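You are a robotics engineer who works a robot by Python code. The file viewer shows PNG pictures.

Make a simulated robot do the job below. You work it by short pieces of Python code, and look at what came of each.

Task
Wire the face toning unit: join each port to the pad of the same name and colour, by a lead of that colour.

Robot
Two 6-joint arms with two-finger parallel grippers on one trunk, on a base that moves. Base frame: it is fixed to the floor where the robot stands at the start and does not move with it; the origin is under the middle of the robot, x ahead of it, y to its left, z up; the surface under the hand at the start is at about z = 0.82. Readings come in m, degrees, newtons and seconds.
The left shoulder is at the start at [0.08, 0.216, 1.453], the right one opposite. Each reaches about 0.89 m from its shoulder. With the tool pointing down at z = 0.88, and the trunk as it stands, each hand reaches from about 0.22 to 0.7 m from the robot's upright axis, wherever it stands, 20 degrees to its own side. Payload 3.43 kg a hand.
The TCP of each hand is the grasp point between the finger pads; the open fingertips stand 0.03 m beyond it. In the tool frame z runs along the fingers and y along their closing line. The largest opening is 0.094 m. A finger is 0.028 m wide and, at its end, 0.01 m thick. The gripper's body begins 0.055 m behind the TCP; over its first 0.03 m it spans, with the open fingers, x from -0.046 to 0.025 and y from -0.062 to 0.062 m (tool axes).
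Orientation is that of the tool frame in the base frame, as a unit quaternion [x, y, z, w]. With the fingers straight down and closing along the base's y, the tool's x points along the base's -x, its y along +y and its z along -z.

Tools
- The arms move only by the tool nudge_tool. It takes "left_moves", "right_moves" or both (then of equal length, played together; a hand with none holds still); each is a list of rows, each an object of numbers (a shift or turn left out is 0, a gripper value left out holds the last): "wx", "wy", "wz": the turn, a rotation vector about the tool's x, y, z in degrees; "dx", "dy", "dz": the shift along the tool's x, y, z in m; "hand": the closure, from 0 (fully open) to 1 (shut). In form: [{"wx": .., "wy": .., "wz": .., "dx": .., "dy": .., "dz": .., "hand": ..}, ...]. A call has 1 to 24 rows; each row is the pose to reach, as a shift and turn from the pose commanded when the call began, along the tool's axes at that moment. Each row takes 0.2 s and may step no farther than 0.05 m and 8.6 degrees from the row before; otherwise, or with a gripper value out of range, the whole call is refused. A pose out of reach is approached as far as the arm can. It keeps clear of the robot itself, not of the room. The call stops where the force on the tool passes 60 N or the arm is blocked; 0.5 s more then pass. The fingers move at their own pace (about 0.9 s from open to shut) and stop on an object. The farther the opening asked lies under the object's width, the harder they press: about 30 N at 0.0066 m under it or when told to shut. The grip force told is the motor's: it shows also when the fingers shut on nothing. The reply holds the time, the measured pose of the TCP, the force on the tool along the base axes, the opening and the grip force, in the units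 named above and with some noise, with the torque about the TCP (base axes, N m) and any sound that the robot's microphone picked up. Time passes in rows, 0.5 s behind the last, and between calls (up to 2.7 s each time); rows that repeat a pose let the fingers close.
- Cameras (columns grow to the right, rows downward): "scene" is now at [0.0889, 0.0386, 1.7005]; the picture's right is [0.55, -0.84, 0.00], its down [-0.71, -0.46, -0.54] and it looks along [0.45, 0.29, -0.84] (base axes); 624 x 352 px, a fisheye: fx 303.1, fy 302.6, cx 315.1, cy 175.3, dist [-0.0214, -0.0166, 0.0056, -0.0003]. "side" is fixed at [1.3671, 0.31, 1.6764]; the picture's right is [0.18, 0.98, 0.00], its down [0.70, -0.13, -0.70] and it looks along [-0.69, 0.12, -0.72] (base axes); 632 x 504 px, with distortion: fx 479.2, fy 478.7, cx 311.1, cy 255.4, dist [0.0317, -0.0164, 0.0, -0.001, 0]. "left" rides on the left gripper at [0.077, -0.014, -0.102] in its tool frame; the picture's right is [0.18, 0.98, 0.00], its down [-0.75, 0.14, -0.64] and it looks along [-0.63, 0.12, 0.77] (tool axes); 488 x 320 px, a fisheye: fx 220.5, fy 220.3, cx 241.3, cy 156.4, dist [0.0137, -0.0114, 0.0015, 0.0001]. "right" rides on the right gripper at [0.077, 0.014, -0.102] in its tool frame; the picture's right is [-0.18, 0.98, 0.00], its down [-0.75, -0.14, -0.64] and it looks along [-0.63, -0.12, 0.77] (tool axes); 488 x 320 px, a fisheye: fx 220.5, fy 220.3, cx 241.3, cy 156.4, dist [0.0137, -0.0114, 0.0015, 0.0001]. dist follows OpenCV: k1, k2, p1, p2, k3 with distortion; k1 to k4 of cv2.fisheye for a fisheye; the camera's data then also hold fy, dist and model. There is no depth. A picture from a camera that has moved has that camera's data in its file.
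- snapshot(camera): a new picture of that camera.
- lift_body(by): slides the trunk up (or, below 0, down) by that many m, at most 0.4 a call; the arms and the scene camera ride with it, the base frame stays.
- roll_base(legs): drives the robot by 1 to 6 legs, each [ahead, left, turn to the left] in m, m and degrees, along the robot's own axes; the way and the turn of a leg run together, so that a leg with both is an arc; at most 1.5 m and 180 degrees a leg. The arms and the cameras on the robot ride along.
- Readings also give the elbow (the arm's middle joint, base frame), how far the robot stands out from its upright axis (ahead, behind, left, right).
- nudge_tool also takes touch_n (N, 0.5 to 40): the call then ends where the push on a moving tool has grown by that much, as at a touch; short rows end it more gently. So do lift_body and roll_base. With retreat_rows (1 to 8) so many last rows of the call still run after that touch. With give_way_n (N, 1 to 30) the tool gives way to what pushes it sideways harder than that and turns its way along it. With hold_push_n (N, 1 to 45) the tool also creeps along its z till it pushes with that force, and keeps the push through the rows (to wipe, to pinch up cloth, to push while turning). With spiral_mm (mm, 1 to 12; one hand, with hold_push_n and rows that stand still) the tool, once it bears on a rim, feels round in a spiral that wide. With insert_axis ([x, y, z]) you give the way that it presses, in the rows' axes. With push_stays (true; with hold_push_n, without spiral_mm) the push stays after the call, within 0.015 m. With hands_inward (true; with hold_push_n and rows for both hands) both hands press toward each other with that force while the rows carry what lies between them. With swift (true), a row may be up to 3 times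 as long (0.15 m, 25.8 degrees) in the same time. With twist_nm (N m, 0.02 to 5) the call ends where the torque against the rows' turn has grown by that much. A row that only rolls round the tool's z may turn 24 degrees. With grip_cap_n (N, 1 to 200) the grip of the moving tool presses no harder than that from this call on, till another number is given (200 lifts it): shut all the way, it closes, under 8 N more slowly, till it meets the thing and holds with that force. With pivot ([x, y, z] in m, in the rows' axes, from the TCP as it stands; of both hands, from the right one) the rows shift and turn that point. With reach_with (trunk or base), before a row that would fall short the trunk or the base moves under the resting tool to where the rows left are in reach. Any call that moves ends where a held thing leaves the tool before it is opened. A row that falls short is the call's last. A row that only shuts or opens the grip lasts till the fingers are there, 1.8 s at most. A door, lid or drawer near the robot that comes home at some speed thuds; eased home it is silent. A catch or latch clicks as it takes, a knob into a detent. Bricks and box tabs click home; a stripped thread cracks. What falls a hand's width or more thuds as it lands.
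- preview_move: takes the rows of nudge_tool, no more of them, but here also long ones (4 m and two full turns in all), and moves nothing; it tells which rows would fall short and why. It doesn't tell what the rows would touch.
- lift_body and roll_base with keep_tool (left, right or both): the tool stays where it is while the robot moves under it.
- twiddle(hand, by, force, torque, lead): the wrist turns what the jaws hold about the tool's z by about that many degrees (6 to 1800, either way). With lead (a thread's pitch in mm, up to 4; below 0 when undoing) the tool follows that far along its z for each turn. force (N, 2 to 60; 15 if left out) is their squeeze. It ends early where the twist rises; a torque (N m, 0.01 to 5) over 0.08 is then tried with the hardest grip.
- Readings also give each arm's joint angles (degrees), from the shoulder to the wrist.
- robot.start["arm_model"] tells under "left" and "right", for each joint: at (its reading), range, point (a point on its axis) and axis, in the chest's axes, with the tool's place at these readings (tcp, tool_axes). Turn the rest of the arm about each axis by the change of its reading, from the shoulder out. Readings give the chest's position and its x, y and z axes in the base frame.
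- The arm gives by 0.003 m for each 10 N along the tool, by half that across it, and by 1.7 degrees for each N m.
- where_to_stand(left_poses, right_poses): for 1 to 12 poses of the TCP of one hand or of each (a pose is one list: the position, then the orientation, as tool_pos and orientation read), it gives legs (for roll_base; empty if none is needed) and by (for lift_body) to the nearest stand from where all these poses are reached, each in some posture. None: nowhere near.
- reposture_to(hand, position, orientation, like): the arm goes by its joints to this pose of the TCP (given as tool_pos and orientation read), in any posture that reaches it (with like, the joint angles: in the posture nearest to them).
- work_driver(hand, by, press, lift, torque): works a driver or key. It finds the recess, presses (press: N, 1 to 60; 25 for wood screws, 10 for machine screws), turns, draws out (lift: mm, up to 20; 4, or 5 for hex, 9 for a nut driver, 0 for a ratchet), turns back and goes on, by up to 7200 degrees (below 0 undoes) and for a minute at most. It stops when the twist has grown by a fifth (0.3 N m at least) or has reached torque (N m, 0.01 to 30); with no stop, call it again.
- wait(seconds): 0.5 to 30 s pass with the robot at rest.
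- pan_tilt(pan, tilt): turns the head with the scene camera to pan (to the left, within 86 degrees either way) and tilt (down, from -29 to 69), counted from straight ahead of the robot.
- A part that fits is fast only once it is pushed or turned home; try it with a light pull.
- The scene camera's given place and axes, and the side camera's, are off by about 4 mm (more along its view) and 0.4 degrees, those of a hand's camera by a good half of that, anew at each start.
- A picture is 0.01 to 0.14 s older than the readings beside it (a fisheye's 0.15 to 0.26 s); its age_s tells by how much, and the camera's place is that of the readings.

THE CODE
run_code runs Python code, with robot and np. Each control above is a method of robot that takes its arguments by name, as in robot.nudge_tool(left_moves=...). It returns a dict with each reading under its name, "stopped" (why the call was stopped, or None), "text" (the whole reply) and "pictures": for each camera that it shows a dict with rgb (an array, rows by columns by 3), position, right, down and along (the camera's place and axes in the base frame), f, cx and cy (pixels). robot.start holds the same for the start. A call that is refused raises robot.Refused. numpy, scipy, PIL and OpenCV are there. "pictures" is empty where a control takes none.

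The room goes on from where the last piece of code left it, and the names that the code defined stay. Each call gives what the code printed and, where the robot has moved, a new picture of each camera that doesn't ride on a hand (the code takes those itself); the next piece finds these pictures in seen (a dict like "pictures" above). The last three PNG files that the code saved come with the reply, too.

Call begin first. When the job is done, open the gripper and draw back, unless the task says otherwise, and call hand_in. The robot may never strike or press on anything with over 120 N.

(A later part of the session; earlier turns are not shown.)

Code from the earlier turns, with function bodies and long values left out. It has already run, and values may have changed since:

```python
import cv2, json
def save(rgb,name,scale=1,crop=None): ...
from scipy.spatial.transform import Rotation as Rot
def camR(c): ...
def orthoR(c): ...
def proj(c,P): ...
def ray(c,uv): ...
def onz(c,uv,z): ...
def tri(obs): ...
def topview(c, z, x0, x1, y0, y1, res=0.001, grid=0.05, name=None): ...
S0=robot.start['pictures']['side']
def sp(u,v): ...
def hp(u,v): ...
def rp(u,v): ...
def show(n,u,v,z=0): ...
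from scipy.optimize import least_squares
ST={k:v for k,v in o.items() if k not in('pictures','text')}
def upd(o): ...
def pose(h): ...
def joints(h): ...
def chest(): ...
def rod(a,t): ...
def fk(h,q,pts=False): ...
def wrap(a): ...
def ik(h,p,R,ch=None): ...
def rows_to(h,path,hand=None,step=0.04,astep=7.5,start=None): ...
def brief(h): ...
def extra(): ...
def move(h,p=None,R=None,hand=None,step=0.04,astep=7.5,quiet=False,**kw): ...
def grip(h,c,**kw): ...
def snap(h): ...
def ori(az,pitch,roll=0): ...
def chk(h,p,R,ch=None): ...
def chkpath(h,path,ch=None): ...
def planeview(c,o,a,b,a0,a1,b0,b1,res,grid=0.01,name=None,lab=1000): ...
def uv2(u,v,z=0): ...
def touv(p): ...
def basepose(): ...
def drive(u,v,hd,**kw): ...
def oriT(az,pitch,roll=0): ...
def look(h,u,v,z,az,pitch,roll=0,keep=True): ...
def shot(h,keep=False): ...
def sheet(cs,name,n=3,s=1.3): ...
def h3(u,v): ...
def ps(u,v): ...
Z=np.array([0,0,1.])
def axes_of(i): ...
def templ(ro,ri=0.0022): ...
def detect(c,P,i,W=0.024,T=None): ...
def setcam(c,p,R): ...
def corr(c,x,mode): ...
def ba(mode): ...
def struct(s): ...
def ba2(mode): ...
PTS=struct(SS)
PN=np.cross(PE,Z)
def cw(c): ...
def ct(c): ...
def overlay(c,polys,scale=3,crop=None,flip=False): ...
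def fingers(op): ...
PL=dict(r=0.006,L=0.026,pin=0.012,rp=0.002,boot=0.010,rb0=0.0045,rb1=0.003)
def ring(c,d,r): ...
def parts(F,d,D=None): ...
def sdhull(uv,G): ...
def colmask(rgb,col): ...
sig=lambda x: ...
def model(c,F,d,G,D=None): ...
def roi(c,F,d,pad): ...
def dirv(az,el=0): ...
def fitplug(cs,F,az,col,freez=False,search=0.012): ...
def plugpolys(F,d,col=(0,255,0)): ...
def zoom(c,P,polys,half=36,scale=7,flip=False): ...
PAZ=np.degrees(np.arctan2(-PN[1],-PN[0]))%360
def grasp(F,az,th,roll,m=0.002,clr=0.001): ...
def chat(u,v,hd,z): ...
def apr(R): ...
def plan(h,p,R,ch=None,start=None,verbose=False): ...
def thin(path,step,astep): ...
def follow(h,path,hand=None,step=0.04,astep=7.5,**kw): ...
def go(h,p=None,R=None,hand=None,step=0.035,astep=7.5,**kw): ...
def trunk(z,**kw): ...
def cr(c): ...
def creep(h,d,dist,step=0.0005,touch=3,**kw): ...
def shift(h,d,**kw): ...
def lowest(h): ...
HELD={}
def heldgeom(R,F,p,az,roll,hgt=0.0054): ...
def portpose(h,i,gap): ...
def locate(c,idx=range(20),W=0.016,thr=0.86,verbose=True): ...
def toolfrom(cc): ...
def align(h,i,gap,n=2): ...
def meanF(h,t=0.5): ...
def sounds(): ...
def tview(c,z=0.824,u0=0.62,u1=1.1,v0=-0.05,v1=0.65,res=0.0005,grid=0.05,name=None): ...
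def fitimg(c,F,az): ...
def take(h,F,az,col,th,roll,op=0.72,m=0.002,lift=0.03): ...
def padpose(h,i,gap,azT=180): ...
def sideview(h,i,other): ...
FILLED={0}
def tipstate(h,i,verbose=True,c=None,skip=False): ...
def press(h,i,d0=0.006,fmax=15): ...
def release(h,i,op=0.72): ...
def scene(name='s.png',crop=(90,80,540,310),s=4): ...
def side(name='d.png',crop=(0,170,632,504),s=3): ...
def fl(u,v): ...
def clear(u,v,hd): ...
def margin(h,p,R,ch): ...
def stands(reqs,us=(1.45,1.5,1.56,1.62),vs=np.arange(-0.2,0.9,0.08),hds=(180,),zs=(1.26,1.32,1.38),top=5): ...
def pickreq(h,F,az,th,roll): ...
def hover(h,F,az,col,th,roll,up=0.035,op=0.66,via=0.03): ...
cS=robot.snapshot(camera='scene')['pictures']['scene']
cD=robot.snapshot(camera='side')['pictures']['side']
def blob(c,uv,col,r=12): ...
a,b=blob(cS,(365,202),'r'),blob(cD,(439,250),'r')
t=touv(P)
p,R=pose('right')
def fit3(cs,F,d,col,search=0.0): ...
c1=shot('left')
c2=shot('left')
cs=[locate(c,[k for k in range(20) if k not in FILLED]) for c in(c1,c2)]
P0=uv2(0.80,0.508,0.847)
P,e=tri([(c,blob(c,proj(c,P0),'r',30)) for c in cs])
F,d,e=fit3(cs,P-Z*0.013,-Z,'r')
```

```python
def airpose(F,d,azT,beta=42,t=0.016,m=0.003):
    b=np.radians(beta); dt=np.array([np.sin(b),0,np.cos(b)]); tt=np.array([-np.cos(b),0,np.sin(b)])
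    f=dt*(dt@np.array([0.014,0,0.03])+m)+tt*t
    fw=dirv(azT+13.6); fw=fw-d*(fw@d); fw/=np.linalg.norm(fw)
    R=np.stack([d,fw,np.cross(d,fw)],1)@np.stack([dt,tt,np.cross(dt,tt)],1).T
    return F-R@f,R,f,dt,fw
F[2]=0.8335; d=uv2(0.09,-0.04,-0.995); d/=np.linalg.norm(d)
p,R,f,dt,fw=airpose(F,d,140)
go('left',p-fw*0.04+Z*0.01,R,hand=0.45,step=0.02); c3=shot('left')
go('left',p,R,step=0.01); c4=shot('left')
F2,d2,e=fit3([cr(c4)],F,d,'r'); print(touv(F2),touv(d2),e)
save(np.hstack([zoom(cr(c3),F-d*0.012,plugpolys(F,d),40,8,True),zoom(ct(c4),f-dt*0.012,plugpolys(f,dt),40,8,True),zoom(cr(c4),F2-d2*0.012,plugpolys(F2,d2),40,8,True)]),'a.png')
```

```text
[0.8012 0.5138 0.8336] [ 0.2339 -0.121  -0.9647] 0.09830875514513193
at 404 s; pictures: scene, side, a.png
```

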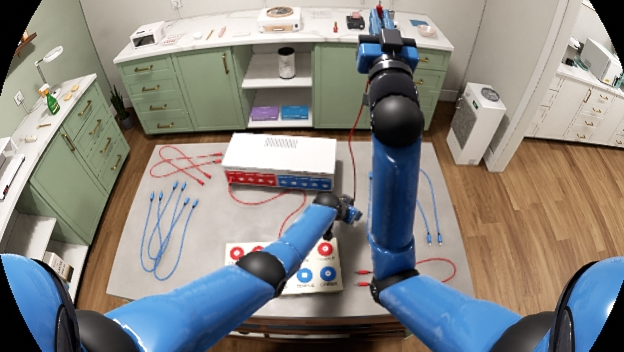

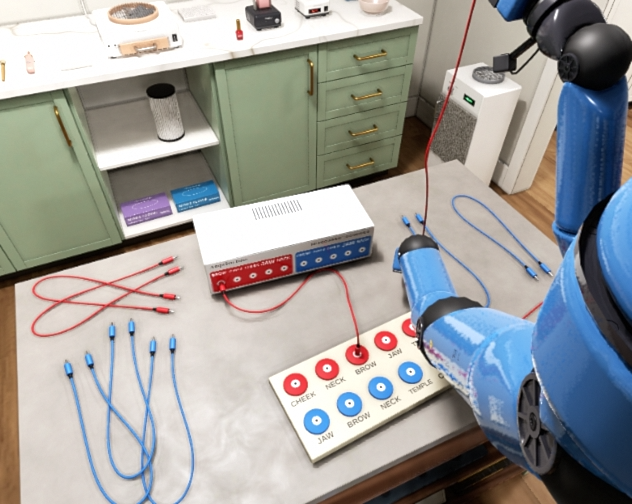

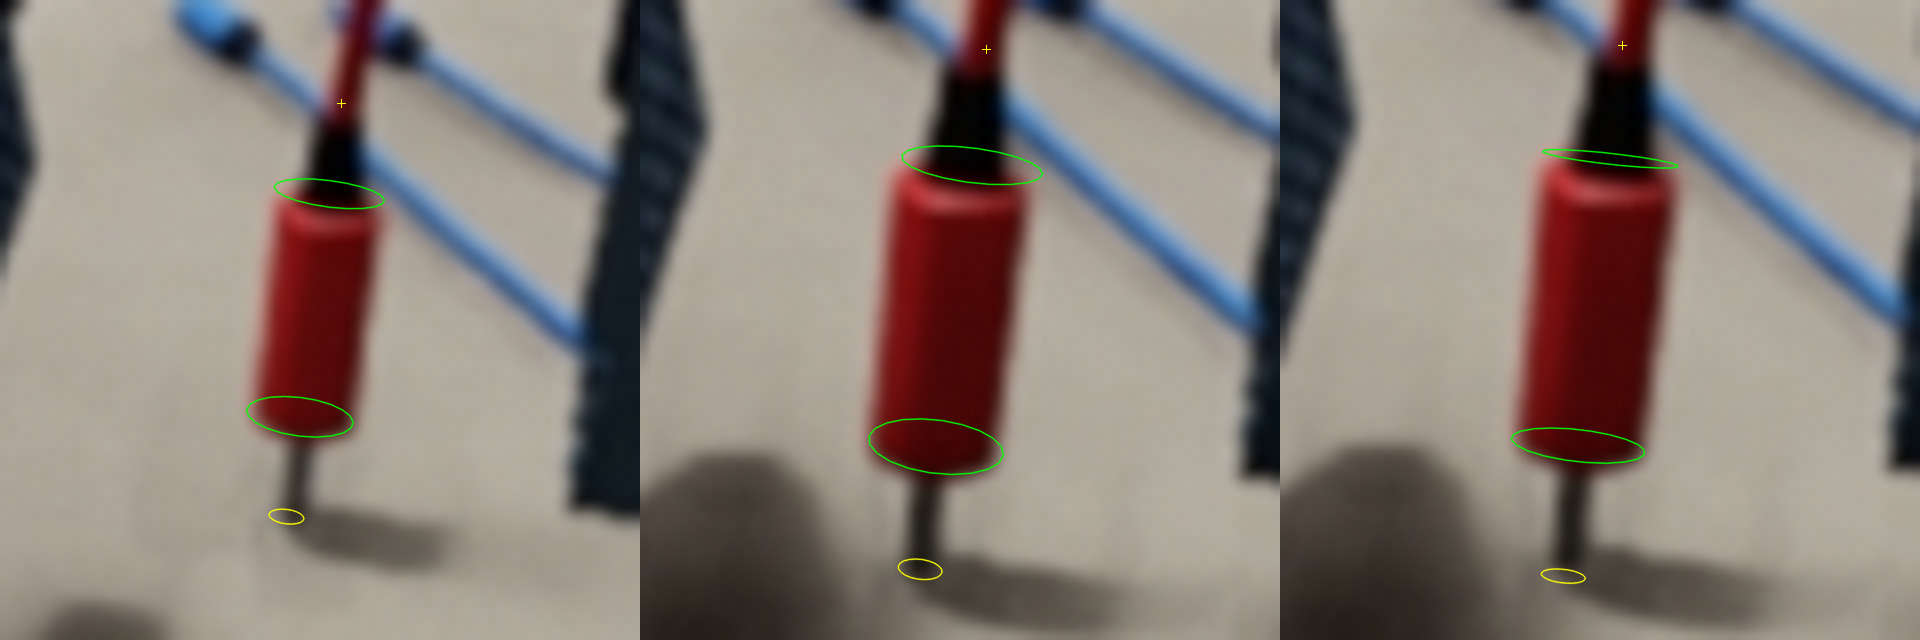

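```python
PL.update(L=0.025,r=0.0058,boot=0.009)
grip('left',0.8); grip('left',1.0); HELD['left']=(f.copy(),dt.copy()); c5=shot('left')
save(zoom(ct(c5),f-dt*0.012,plugpolys(f,dt),40,8,True),'a.png')
def go2(pl,Rl,pr,Rr,step=0.02,astep=6):
    B={h:plan(h,p,R) for h,p,R in(('left',pl,Rl),('right',pr,Rr))}
    for h,b in B.items():
        if b is None or b[1]<0.5: raise RuntimeError('no path %s %s'%(h,None if b is None else (b[1],b[2]),))
    n=max(len(thin(b[3],step,astep)) for b in B.values()); idx=np.unique(np.round(np.linspace(0,40,min(n,40)+1)).astype(int))[1:]
    for k in range(0,len(idx),22):
        rows={}
        for h,b in B.items():
            p0,R0_=pose(h); rr=[]
            for i in idx[k:k+22]:
                p,R=b[3][i]; d=R0_.T@(p-p0); w=np.degrees(Rot.from_matrix(R0_.T@R).as_rotvec())
                rr.append(dict(zip(('dx','dy','dz','wx','wy','wz'),map(float,np.r_[d,w]))))
            rows[h+'_moves']=rr
        upd(robot.nudge_tool(**rows))
        if ST['stopped'] or 'out of reach' in ST['text']: extra(); raise RuntimeError('stopped')
        if sounds(): print(sounds())
go('left',pose('left')[0]+Z*0.2,step=0.025)
go2(uv2(0.88,0.12,1.15),oriT(170,40),uv2(0.82,0.42,1.30),oriT(180,15))
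cS=scene(crop=(90,20,540,310),s=3)
```

```text
>> left_mean force: [0.19, 0.21, -0.07] | right_mean force: [0.14, -0.13, -0.22] | left joints allow a turn about the tool's z of: [150.0, -190.0] | stops so far: 1
left t 405.0 pos [0.6701, 0.6812, 0.8714] F [-0.2, -1.0, -0.5] open 0.0186 grip 0.1 q [-27.8, 36.3, 0.0, 33.7, 15.0, -35.2, -21.3] stop: None
  >> left_mean force: [-0.19, -0.18, 0.29] | right_mean force: [0.31, 0.2, -0.3] | left joints allow a turn about the tool's z of: [150.0, -190.0] | stops so far: 1
left t 406.0 pos [0.6717, 0.6819, 0.8709] F [0.6, -0.1, -0.1] open 0.0102 grip 30.0 q [-27.9, 36.2, 0.0, 33.9, 14.9, -35.2, -21.2] stop: None
at 414 s; pictures: scene, side, a.png, s.png
```

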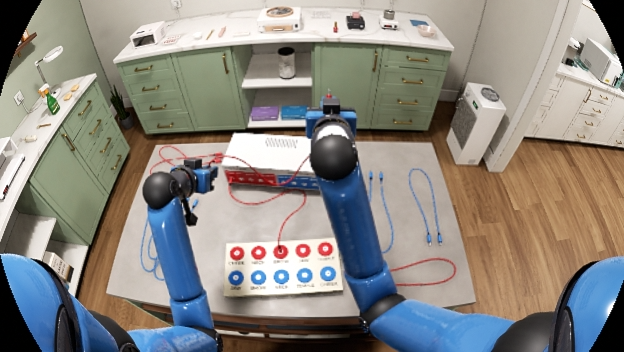

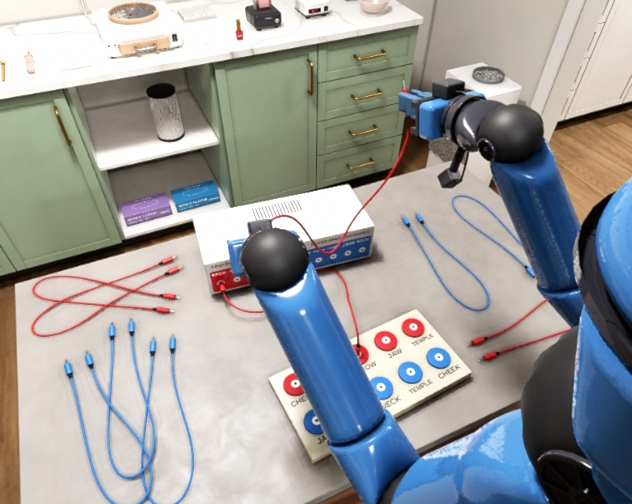

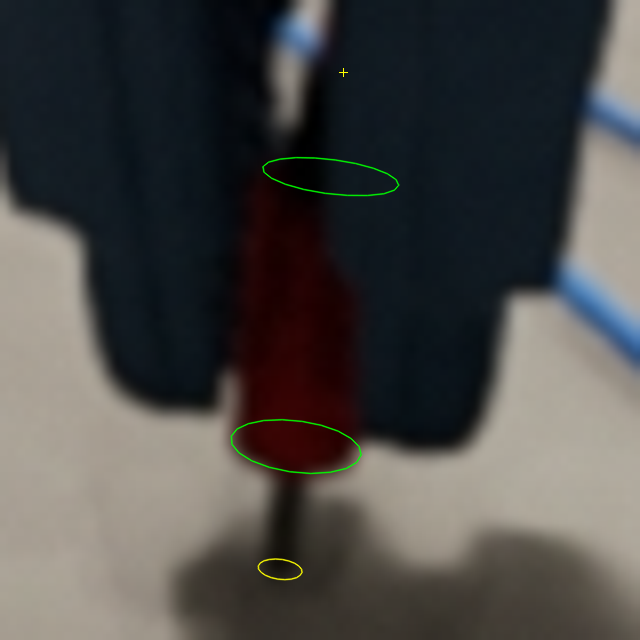

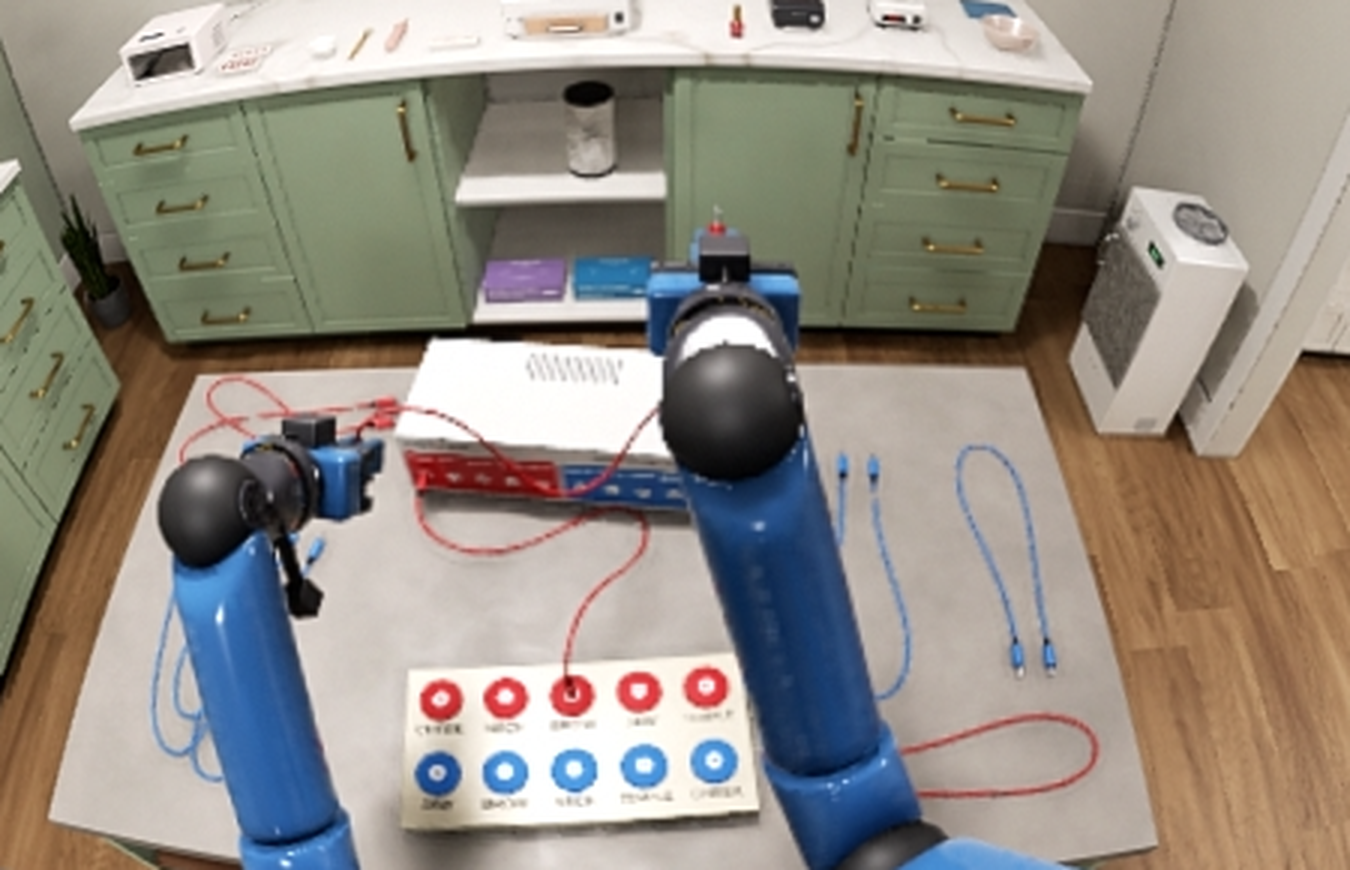

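```python
go('left',uv2(0.85,0.14,1.32),oriT(170,25))
drive(1.45,0.15,180); trunk(1.28)
p,R=portpose('right',1,0.035); print(chk('right',p,R),chk('right',p+Z*0.12+PN*0.03,R))
go('right',p+Z*0.11+PN*0.03,ori(PAZ,60),step=0.02); go('right',p,R,step=0.015)
im,cc,co=sideview('right',1,None); save(np.hstack([im,cv2.resize(cc['rgb'][::-1,::-1],(1235,810),interpolation=cv2.INTER_CUBIC)]),'a.png',0.9)
```

```text
>> stops so far: 1
base [  1.449   0.149 179.962] odo [1.3707, 0.4863, -166.2] chest [1.3736, 0.4857, 1.4492] stop None
(np.float64(34.1), array([-25.,  49.,   0.,  50., -10., -81.,  31.])) (np.float64(12.3), array([ -27.,   49.,    0.,   71.,  -11., -103.,   28.]))
sockets [3, 4, 5, 6, 7, 8] shift mm [-1.2 -0.3 -0.9] rms px 0.03
gap 34.3 lateral [ 0.3 -2.  -1.6] tilt 0.4
at 427 s; pictures: scene, side, a.png
```

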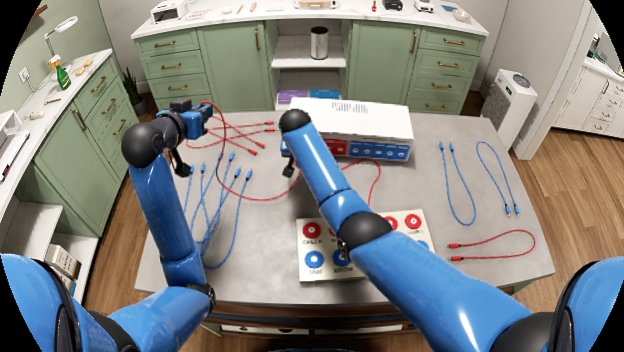

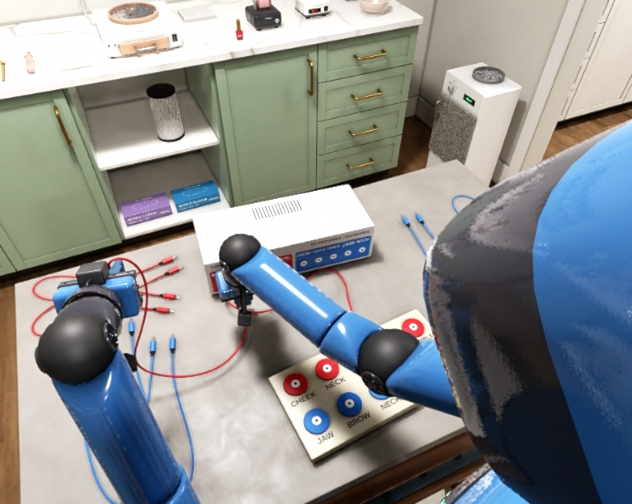

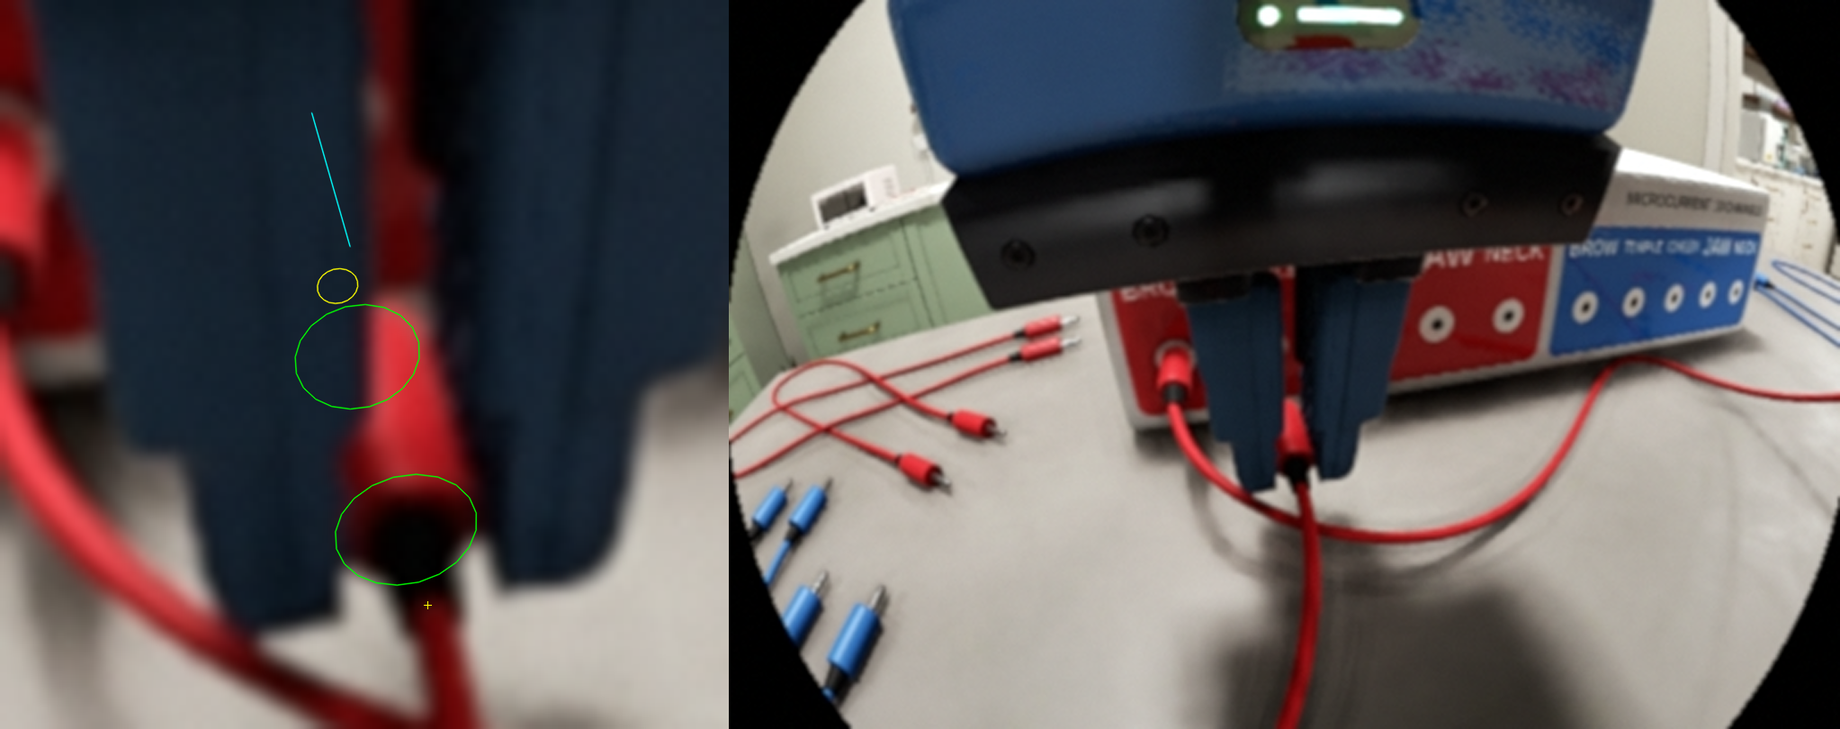

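```python
def align(h,i,gap,n=3,bias=np.zeros(3)):
    nn=PN if i<10 else Z
    for k in range(n):
        e,cc=tipstate(h,i,skip=(i<10)); dv=nn*gap+bias-e
        if np.linalg.norm(dv)<0.0005: break
        shift(h,dv,step=0.006)
    return cc
align('right',1,0.006,3,-Z*0.0005)
ok=press('right',1)
if ok: save(release('right',1),'a.png')
```

```text
sockets [3, 4, 5, 6, 7, 8] shift mm [-1.2 -0.2 -0.9] rms px 0.03
gap 34.4 lateral [ 0.3 -1.9 -1.6] tilt 0.4
sockets [3, 4, 5, 6, 7, 8] shift mm [-0.9 -0.8 -0.9] rms px 0.07
gap 5.1 lateral [-0.1  0.8 -0.3] tilt 0.2
sockets [3, 4, 5, 6, 7, 8] shift mm [-1.  -1.  -0.8] rms px 0.08
gap 5.1 lateral [-0.1  0.8 -0.5] tilt 0.2
  enter gap -2.3 Fn 2.2 side [-0.2  1.3  0.7] []
  push gap -7.3 Fn 4.8 side [-0.2  1.2  1.8] []
  push gap -8.0 Fn 8.1 side [-0.   0.1 -0.4] []
  push gap -8.7 Fn 8.1 side [ 0.2 -1.4 -1.3] []
  push gap -10.1 Fn 6.6 side [ 0.4 -2.5 -2.4] []
  push gap -10.8 Fn 7.2 side [ 0.5 -3.5 -2.7] []
  push gap -11.3 Fn 7.9 side [ 0.7 -4.8 -2.2] []
NO SNAP
at 455 s; pictures: scene, side
```

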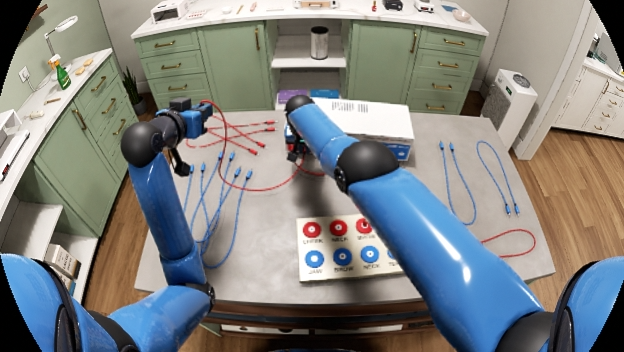

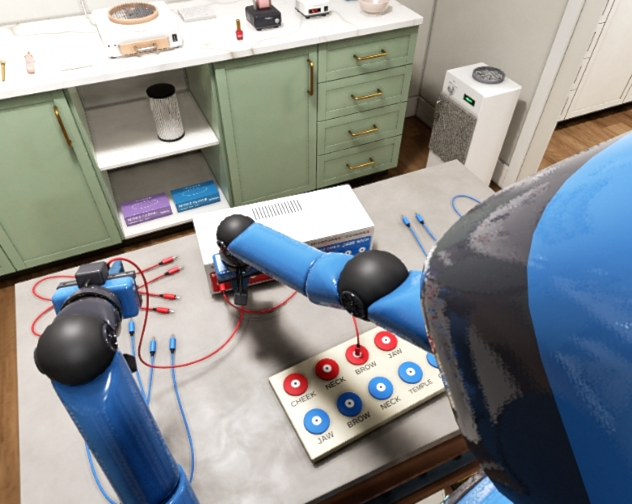

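```python
print(ST['text']); print(portpose('right',1,-0.0115)[0])
c=shot('right'); cc=locate(c,[k for k in range(20) if k not in FILLED]); 
save(overlay(cw(c),[([P],(0,255,0)) for P in PTS[:10]],3,None,True),'a.png')
d=robot.snapshot(camera='side')['pictures']['side']
save(np.vstack([S0['rgb'][180:310,180:390],d['rgb'][180:310,180:390]]),'b.png',5)
```

```text
time_s: 454.9
left_tool_pos: [0.8489, 0.1045, 1.1512]
left_orientation: [0.843, 0.027, -0.537, 0.016]
left_wrist_force: [0.2, 0.4, 0.1]
left_mean force: [-0.03, -0.09, -0.38]
left_moment: [0.01, 0.01, -0.02]
left_opening: 0.0101
left_gripper_force: 29.5
left_joint angles: [11.1, 23.7, 0.0, 132.1, 19.1, -92.0, -8.4]
left_elbow: [1.1823, 0.1838, 0.9602]
right_tool_pos: [0.6502, 0.2796, 0.8904]
right_orientation: [0.983, 0.076, -0.167, 0.018]
right_wrist_force: [8.8, -4.2, -2.8]
right_mean force: [8.28, -3.99, -2.17]
right_moment: [-0.12, -0.31, 0.15]
right_opening: 0.0106
right_gripper_force: 29.8
right_joint angles: [-22.6, 69.0, 0.0, 9.0, -9.4, -60.7, 30.7]
right_elbow: [0.9609, 0.4695, 1.1864]
trunk travel left (down, up): [-0.611, 0.229]
robot x, y, heading: [1.3707, 0.4866, -166.2]
stands out: [0.777, 0.35, 0.329, 0.358]
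chest position: [1.3732, 0.4865, 1.2793]
chest axes: [[-0.9722, -0.2343, 0.0003], [0.2343, -0.9722, -0.0009], [0.0005, -0.0008, 1.0]]
head pan, tilt: [0.0, 50.0]
stops so far: 1
[0.6495 0.278  0.8868]
sockets [3, 4, 5, 6, 7, 8] shift mm [-1.2 -0.4 -1.7] rms px 0.05
at 455 s; pictures: scene, side, a.png, b.png
```

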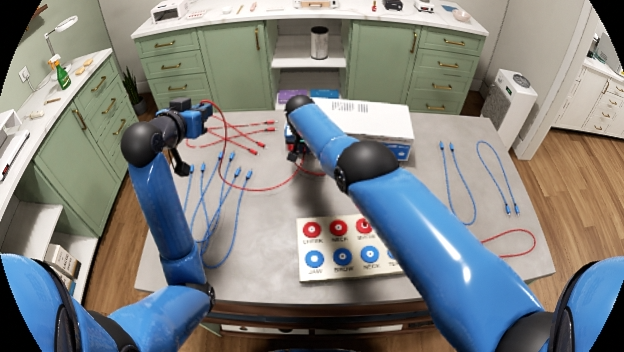

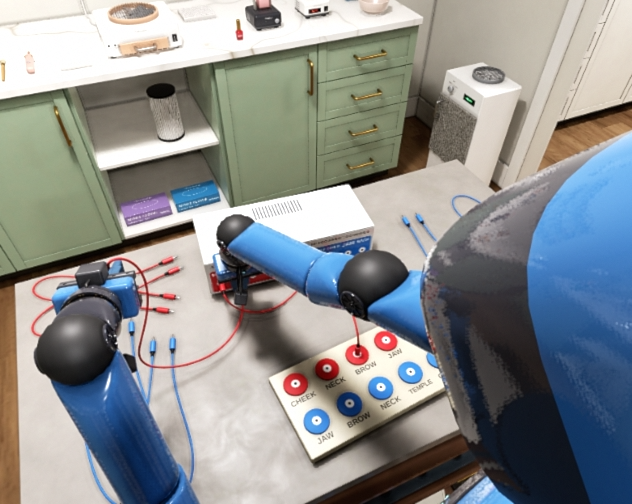

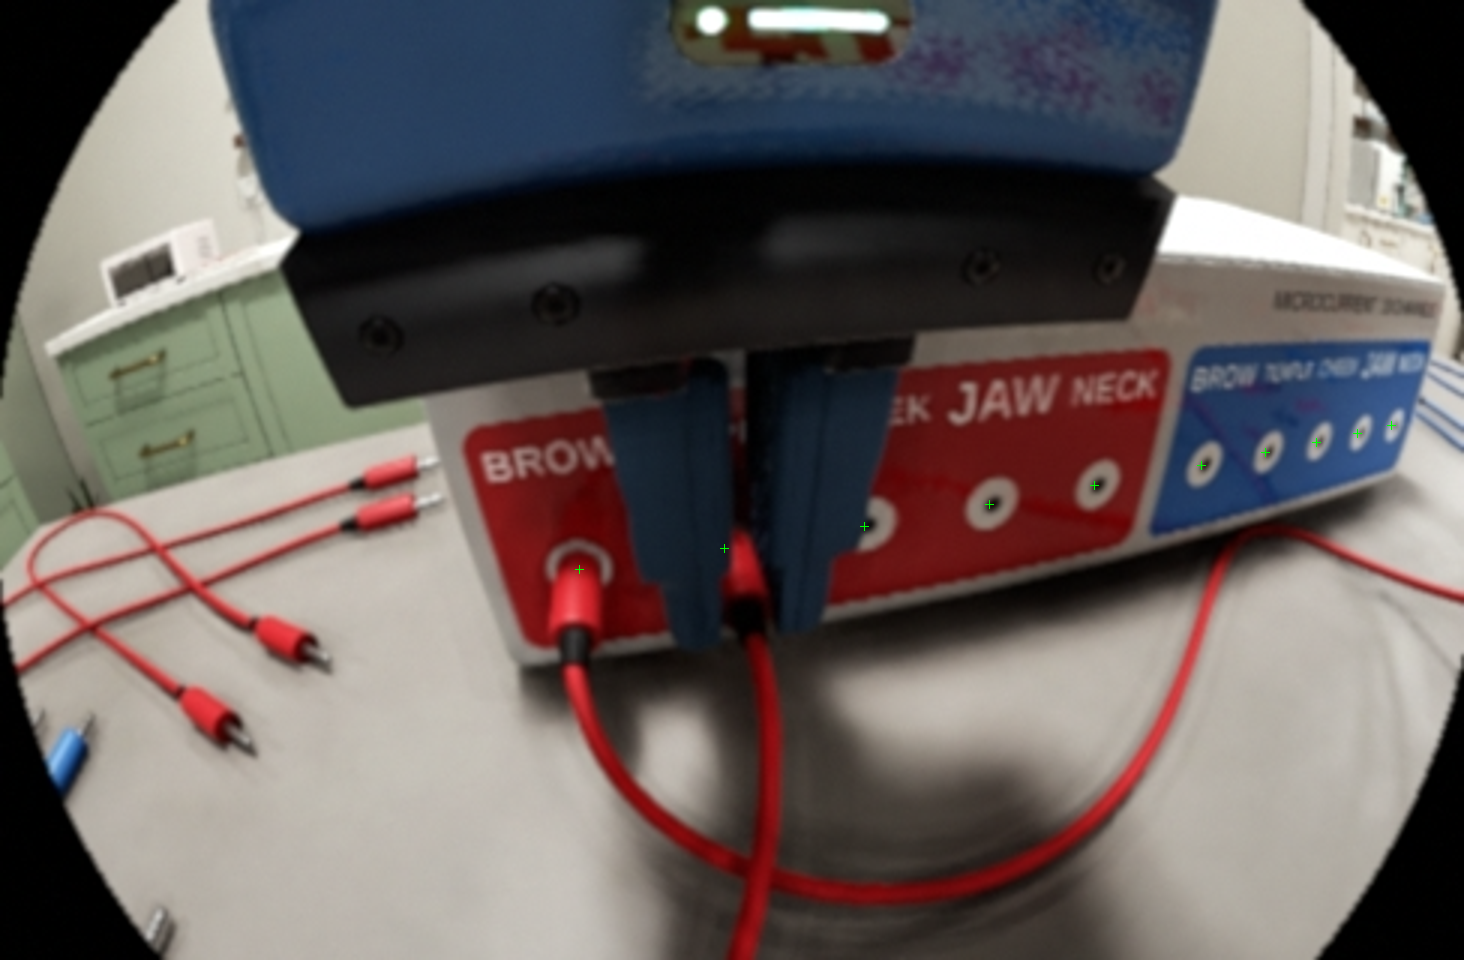

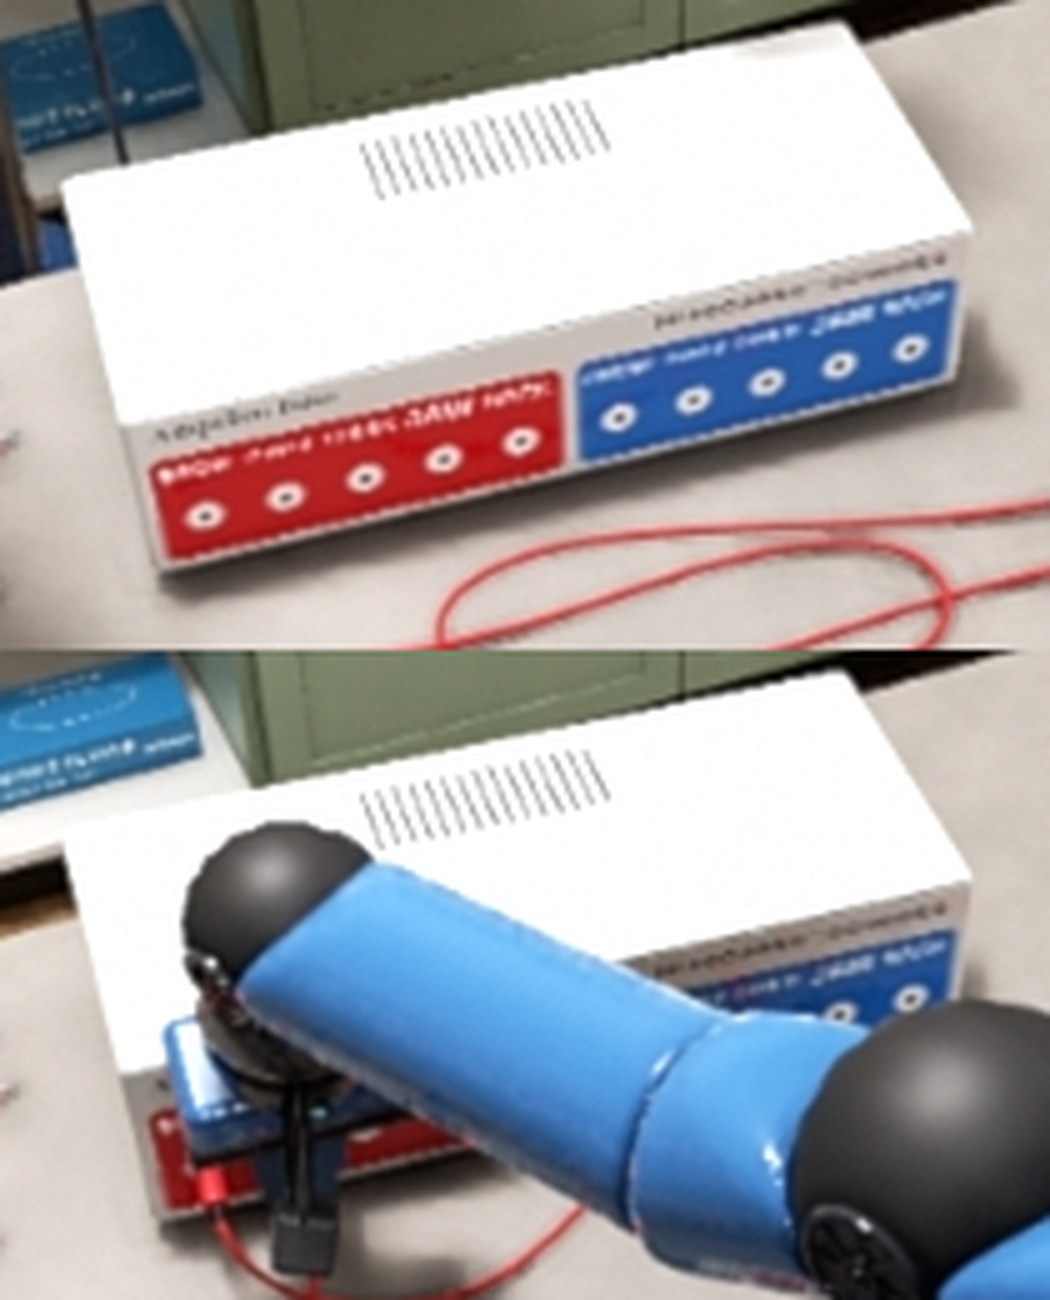

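```python
for k in range(8):
    creep('right',PN,0.008,0.0005,12); s=sounds(); Fm=meanF('right'); e,_=tipstate('right',1,False,skip=True)
    print('gap %.1f'%(e@PN*1000),Fm,s,joints('right')[3])
    if e@PN>0.008 or Fm@PN<-9: break
```

```text
gap -11.1 [-7.53 -7.41 -3.88] [] 29.1
gap 0.7 [ 2.38 -0.2  -0.59] [] 35.6
gap 7.4 [-0.35  0.06 -0.46] [] 40.3
gap 15.6 [ 0.26 -0.26  0.02] [] 44.9
at 474 s; pictures: scene, side
```

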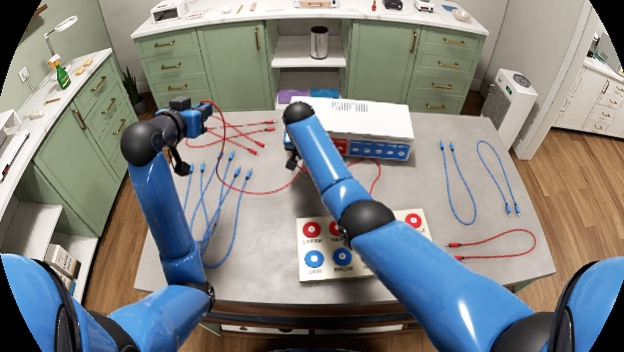

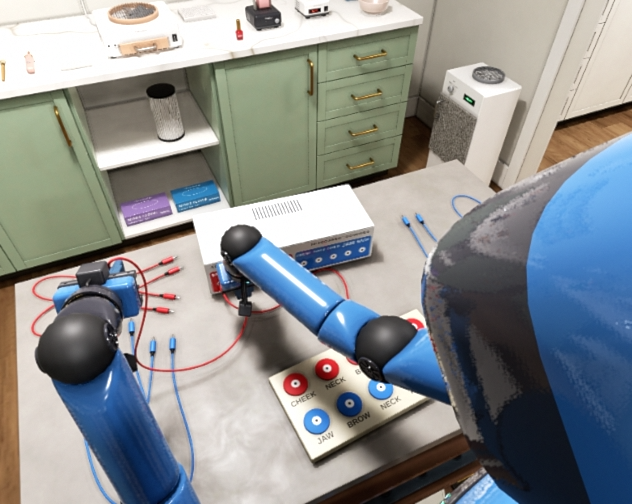

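```python
shift('right',PN*0.025,step=0.01)
def ccheck(h,i,ch=None):
    f=portpose if i<10 else padpose
    print('at depth',chk(h,*f(h,i,-0.02),ch),'hover',chk(h,*f(h,i,0.05),ch))
ccheck('right',1); ccheck('right',1,chat(1.44,0.03,180,1.23))
go('left',pose('left')[0]+uv2(0,0.06,0.04))
drive(1.44,0.03,180,keep_tool='right'); trunk(1.23,keep_tool='right')
p,R=portpose('right',1,0.02); go('right',p,R,step=0.01); brief('right'); brief('left'); print(touv(np.array(ST['left_elbow'])))
im,cc,co=sideview('right',1,None); save(np.hstack([im,cv2.resize(cc['rgb'][::-1,::-1],(1235,810),interpolation=cv2.INTER_CUBIC)]),'a.png',0.9)
```

```text
at depth None hover (np.float64(30.3), array([-26.,  45.,   0.,  57., -10., -85.,  31.]))
at depth (np.float64(27.9), array([-13.,  50.,   0.,  56.,  -6., -87.,  17.])) hover (np.float64(16.7), array([-15.,  38.,   0.,  79.,  -7., -98.,  18.]))
  >> stops so far: 1
base [   1.44     0.032 -179.967] odo [1.3919, 0.3683, -166.4] chest [1.3922, 0.3693, 1.2787] stop None
right t 482.1 pos [0.6816, 0.2834, 0.8871] F [0.2, 0.3, -0.1] open 0.0107 grip 29.9 q [-13.8, 42.5, 0.0, 70.5, -6.5, -94.1, 17.7] stop: None
left t 482.1 pos [0.8547, 0.0417, 1.1424] F [-0.9, 0.5, 0.2] open 0.0101 grip 30.6 q [1.3, 29.6, 0.0, 133.8, 10.3, -98.6, -3.1] stop: None
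[ 1.1483 -0.1897  0.9366]
sockets [3, 4, 5, 6, 7, 8] shift mm [-0.8 -1.5 -0.2] rms px 0.04
gap 19.7 lateral [ 0.  -0.3 -1.2] tilt 0.1
at 483 s; pictures: scene, side, a.png
```

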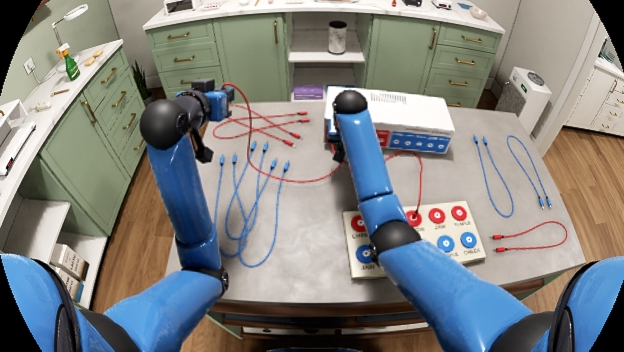

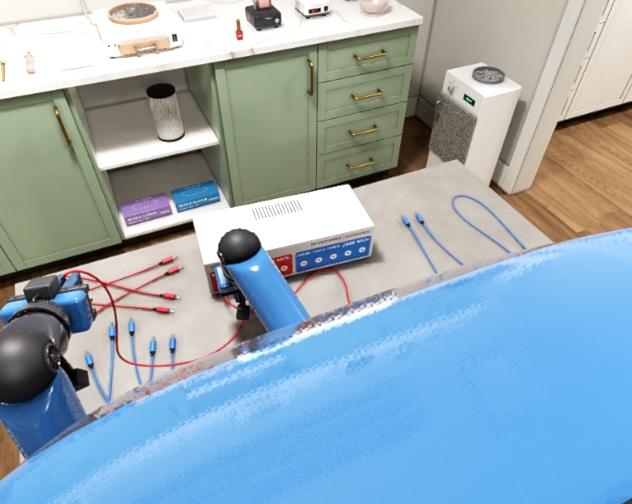

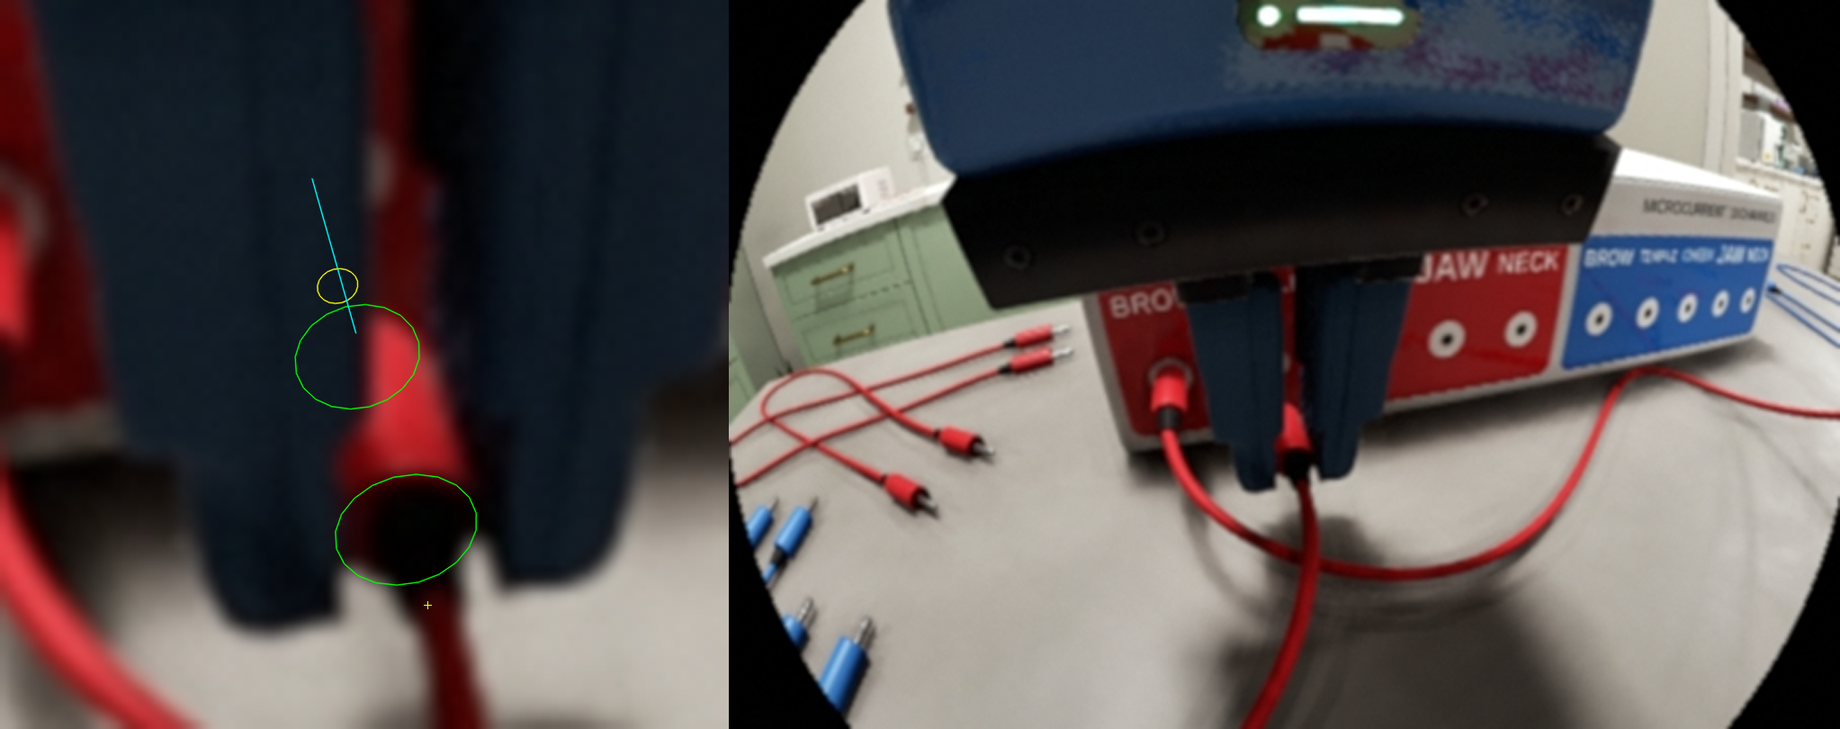

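```python
def free(): return [k for k in range(20) if k not in FILLED]
def inspect(h,co=None,cc=None,half=0.032,res=0.00008):
    """side view of hand h's plug by the other camera, rectified on the plane y=0; axes: along the modelled pin (right) and across (down)"""
    o='left' if h=='right' else 'right'
    cc=cc or locate(shot(h),free()); co=co or locate(shot(o),free()); p,R=toolfrom(cc); f,d=HELD[h]
    ctool=setcam(co,R.T@(co['position']-p),R.T@orthoR(co)); t=np.array([d[2],0,-d[0]])
    im=planeview(ctool,f,d,t,-0.045,0.025,-0.025,0.025,res,0.005); s=np.sign(ctool['position'][1])
    def px(P):
        P=np.array(P,float); C=ctool['position']; Q=C+(P-C)*(C[1]/(C[1]-P[1])); return np.array([((Q-f)@d+0.045)/res,((Q-f)@t+0.025)/res])
    for y,zt in((0.0053,0.03),(0.0145,0.0285)):
        cv2.polylines(im,[np.array([px([0.014,s*y,0.005]),px([0.014,s*y,zt]),px([-0.014,s*y,zt]),px([-0.014,s*y,0.005])]).round().astype(np.int32)],False,(255,255,0),1)
    for a0,a1,r in((-PL['L'],0,PL['r']),(0,PL['pin'],0.0016),(-PL['L']-PL['boot'],-PL['L'],0.003)):
        cv2.rectangle(im,tuple(px(f+d*a0-t*r).round().astype(int).tolist()),tuple(px(f+d*a1+t*r).round().astype(int).tolist()),(0,255,255),1)
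    v=ctool['position']-f; print(h,'view dist %.3f off-normal %.0f'%(np.linalg.norm(v),np.degrees(np.arccos(abs(v[1])/np.linalg.norm(v)))))
    return im
def setheld(h,tip,rear):
    """tip, rear: (along, across) in mm, read from inspect's picture"""
    f,d=HELD[h]; t=np.array([d[2],0,-d[0]]); T=f+(d*tip[0]+t*tip[1])/1000; B=f+(d*rear[0]+t*rear[1])/1000
    d2=(T-B)/np.linalg.norm(T-B); HELD[h]=(T-d2*PL['pin'],d2); print(HELD[h],'turn %.1f'%np.degrees(np.arctan2(d2@t,d2@d)))
go('right',pose('right')[0]+PN*0.03+Z*0.06,step=0.02)
pr,Rr=uv2(0.80,0.12,0.97),oriT(222,58); pl,Rl=uv2(0.80,0.02,0.965),oriT(135,48)
print(chk('right',pr,Rr),chk('left',pl,Rl))
go('right',pr,Rr,step=0.02); go('left',pl+uv2(0.03,-0.05,0.05),Rl,step=0.02); go('left',pl,Rl,step=0.02)
cR=locate(shot('right'),free()); cL=locate(shot('left'),free())
save(np.hstack([inspect('right',cL,cR),inspect('left',cR,cL)]),'a.png'); save(np.hstack([cL['rgb'][::-1,::-1],cR['rgb'][::-1,::-1]]),'b.png',1.8)
```

```text
(np.float64(8.5), array([  -6.,   33.,    0.,  101.,   19., -107.,  -26.])) (np.float64(21.3), array([-13.,  30.,   0., 101.,  21., -94., -24.]))
sockets [1, 2, 3, 4, 5, 6] shift mm [-0.7 -0.1  0.2] rms px 0.09
sockets [11] shift mm [0.2 0.2 0.3] rms px 0.01
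right view dist 0.206 off-normal 13
left view dist 0.208 off-normal 26
at 491 s; pictures: scene, side, a.png, b.png
```

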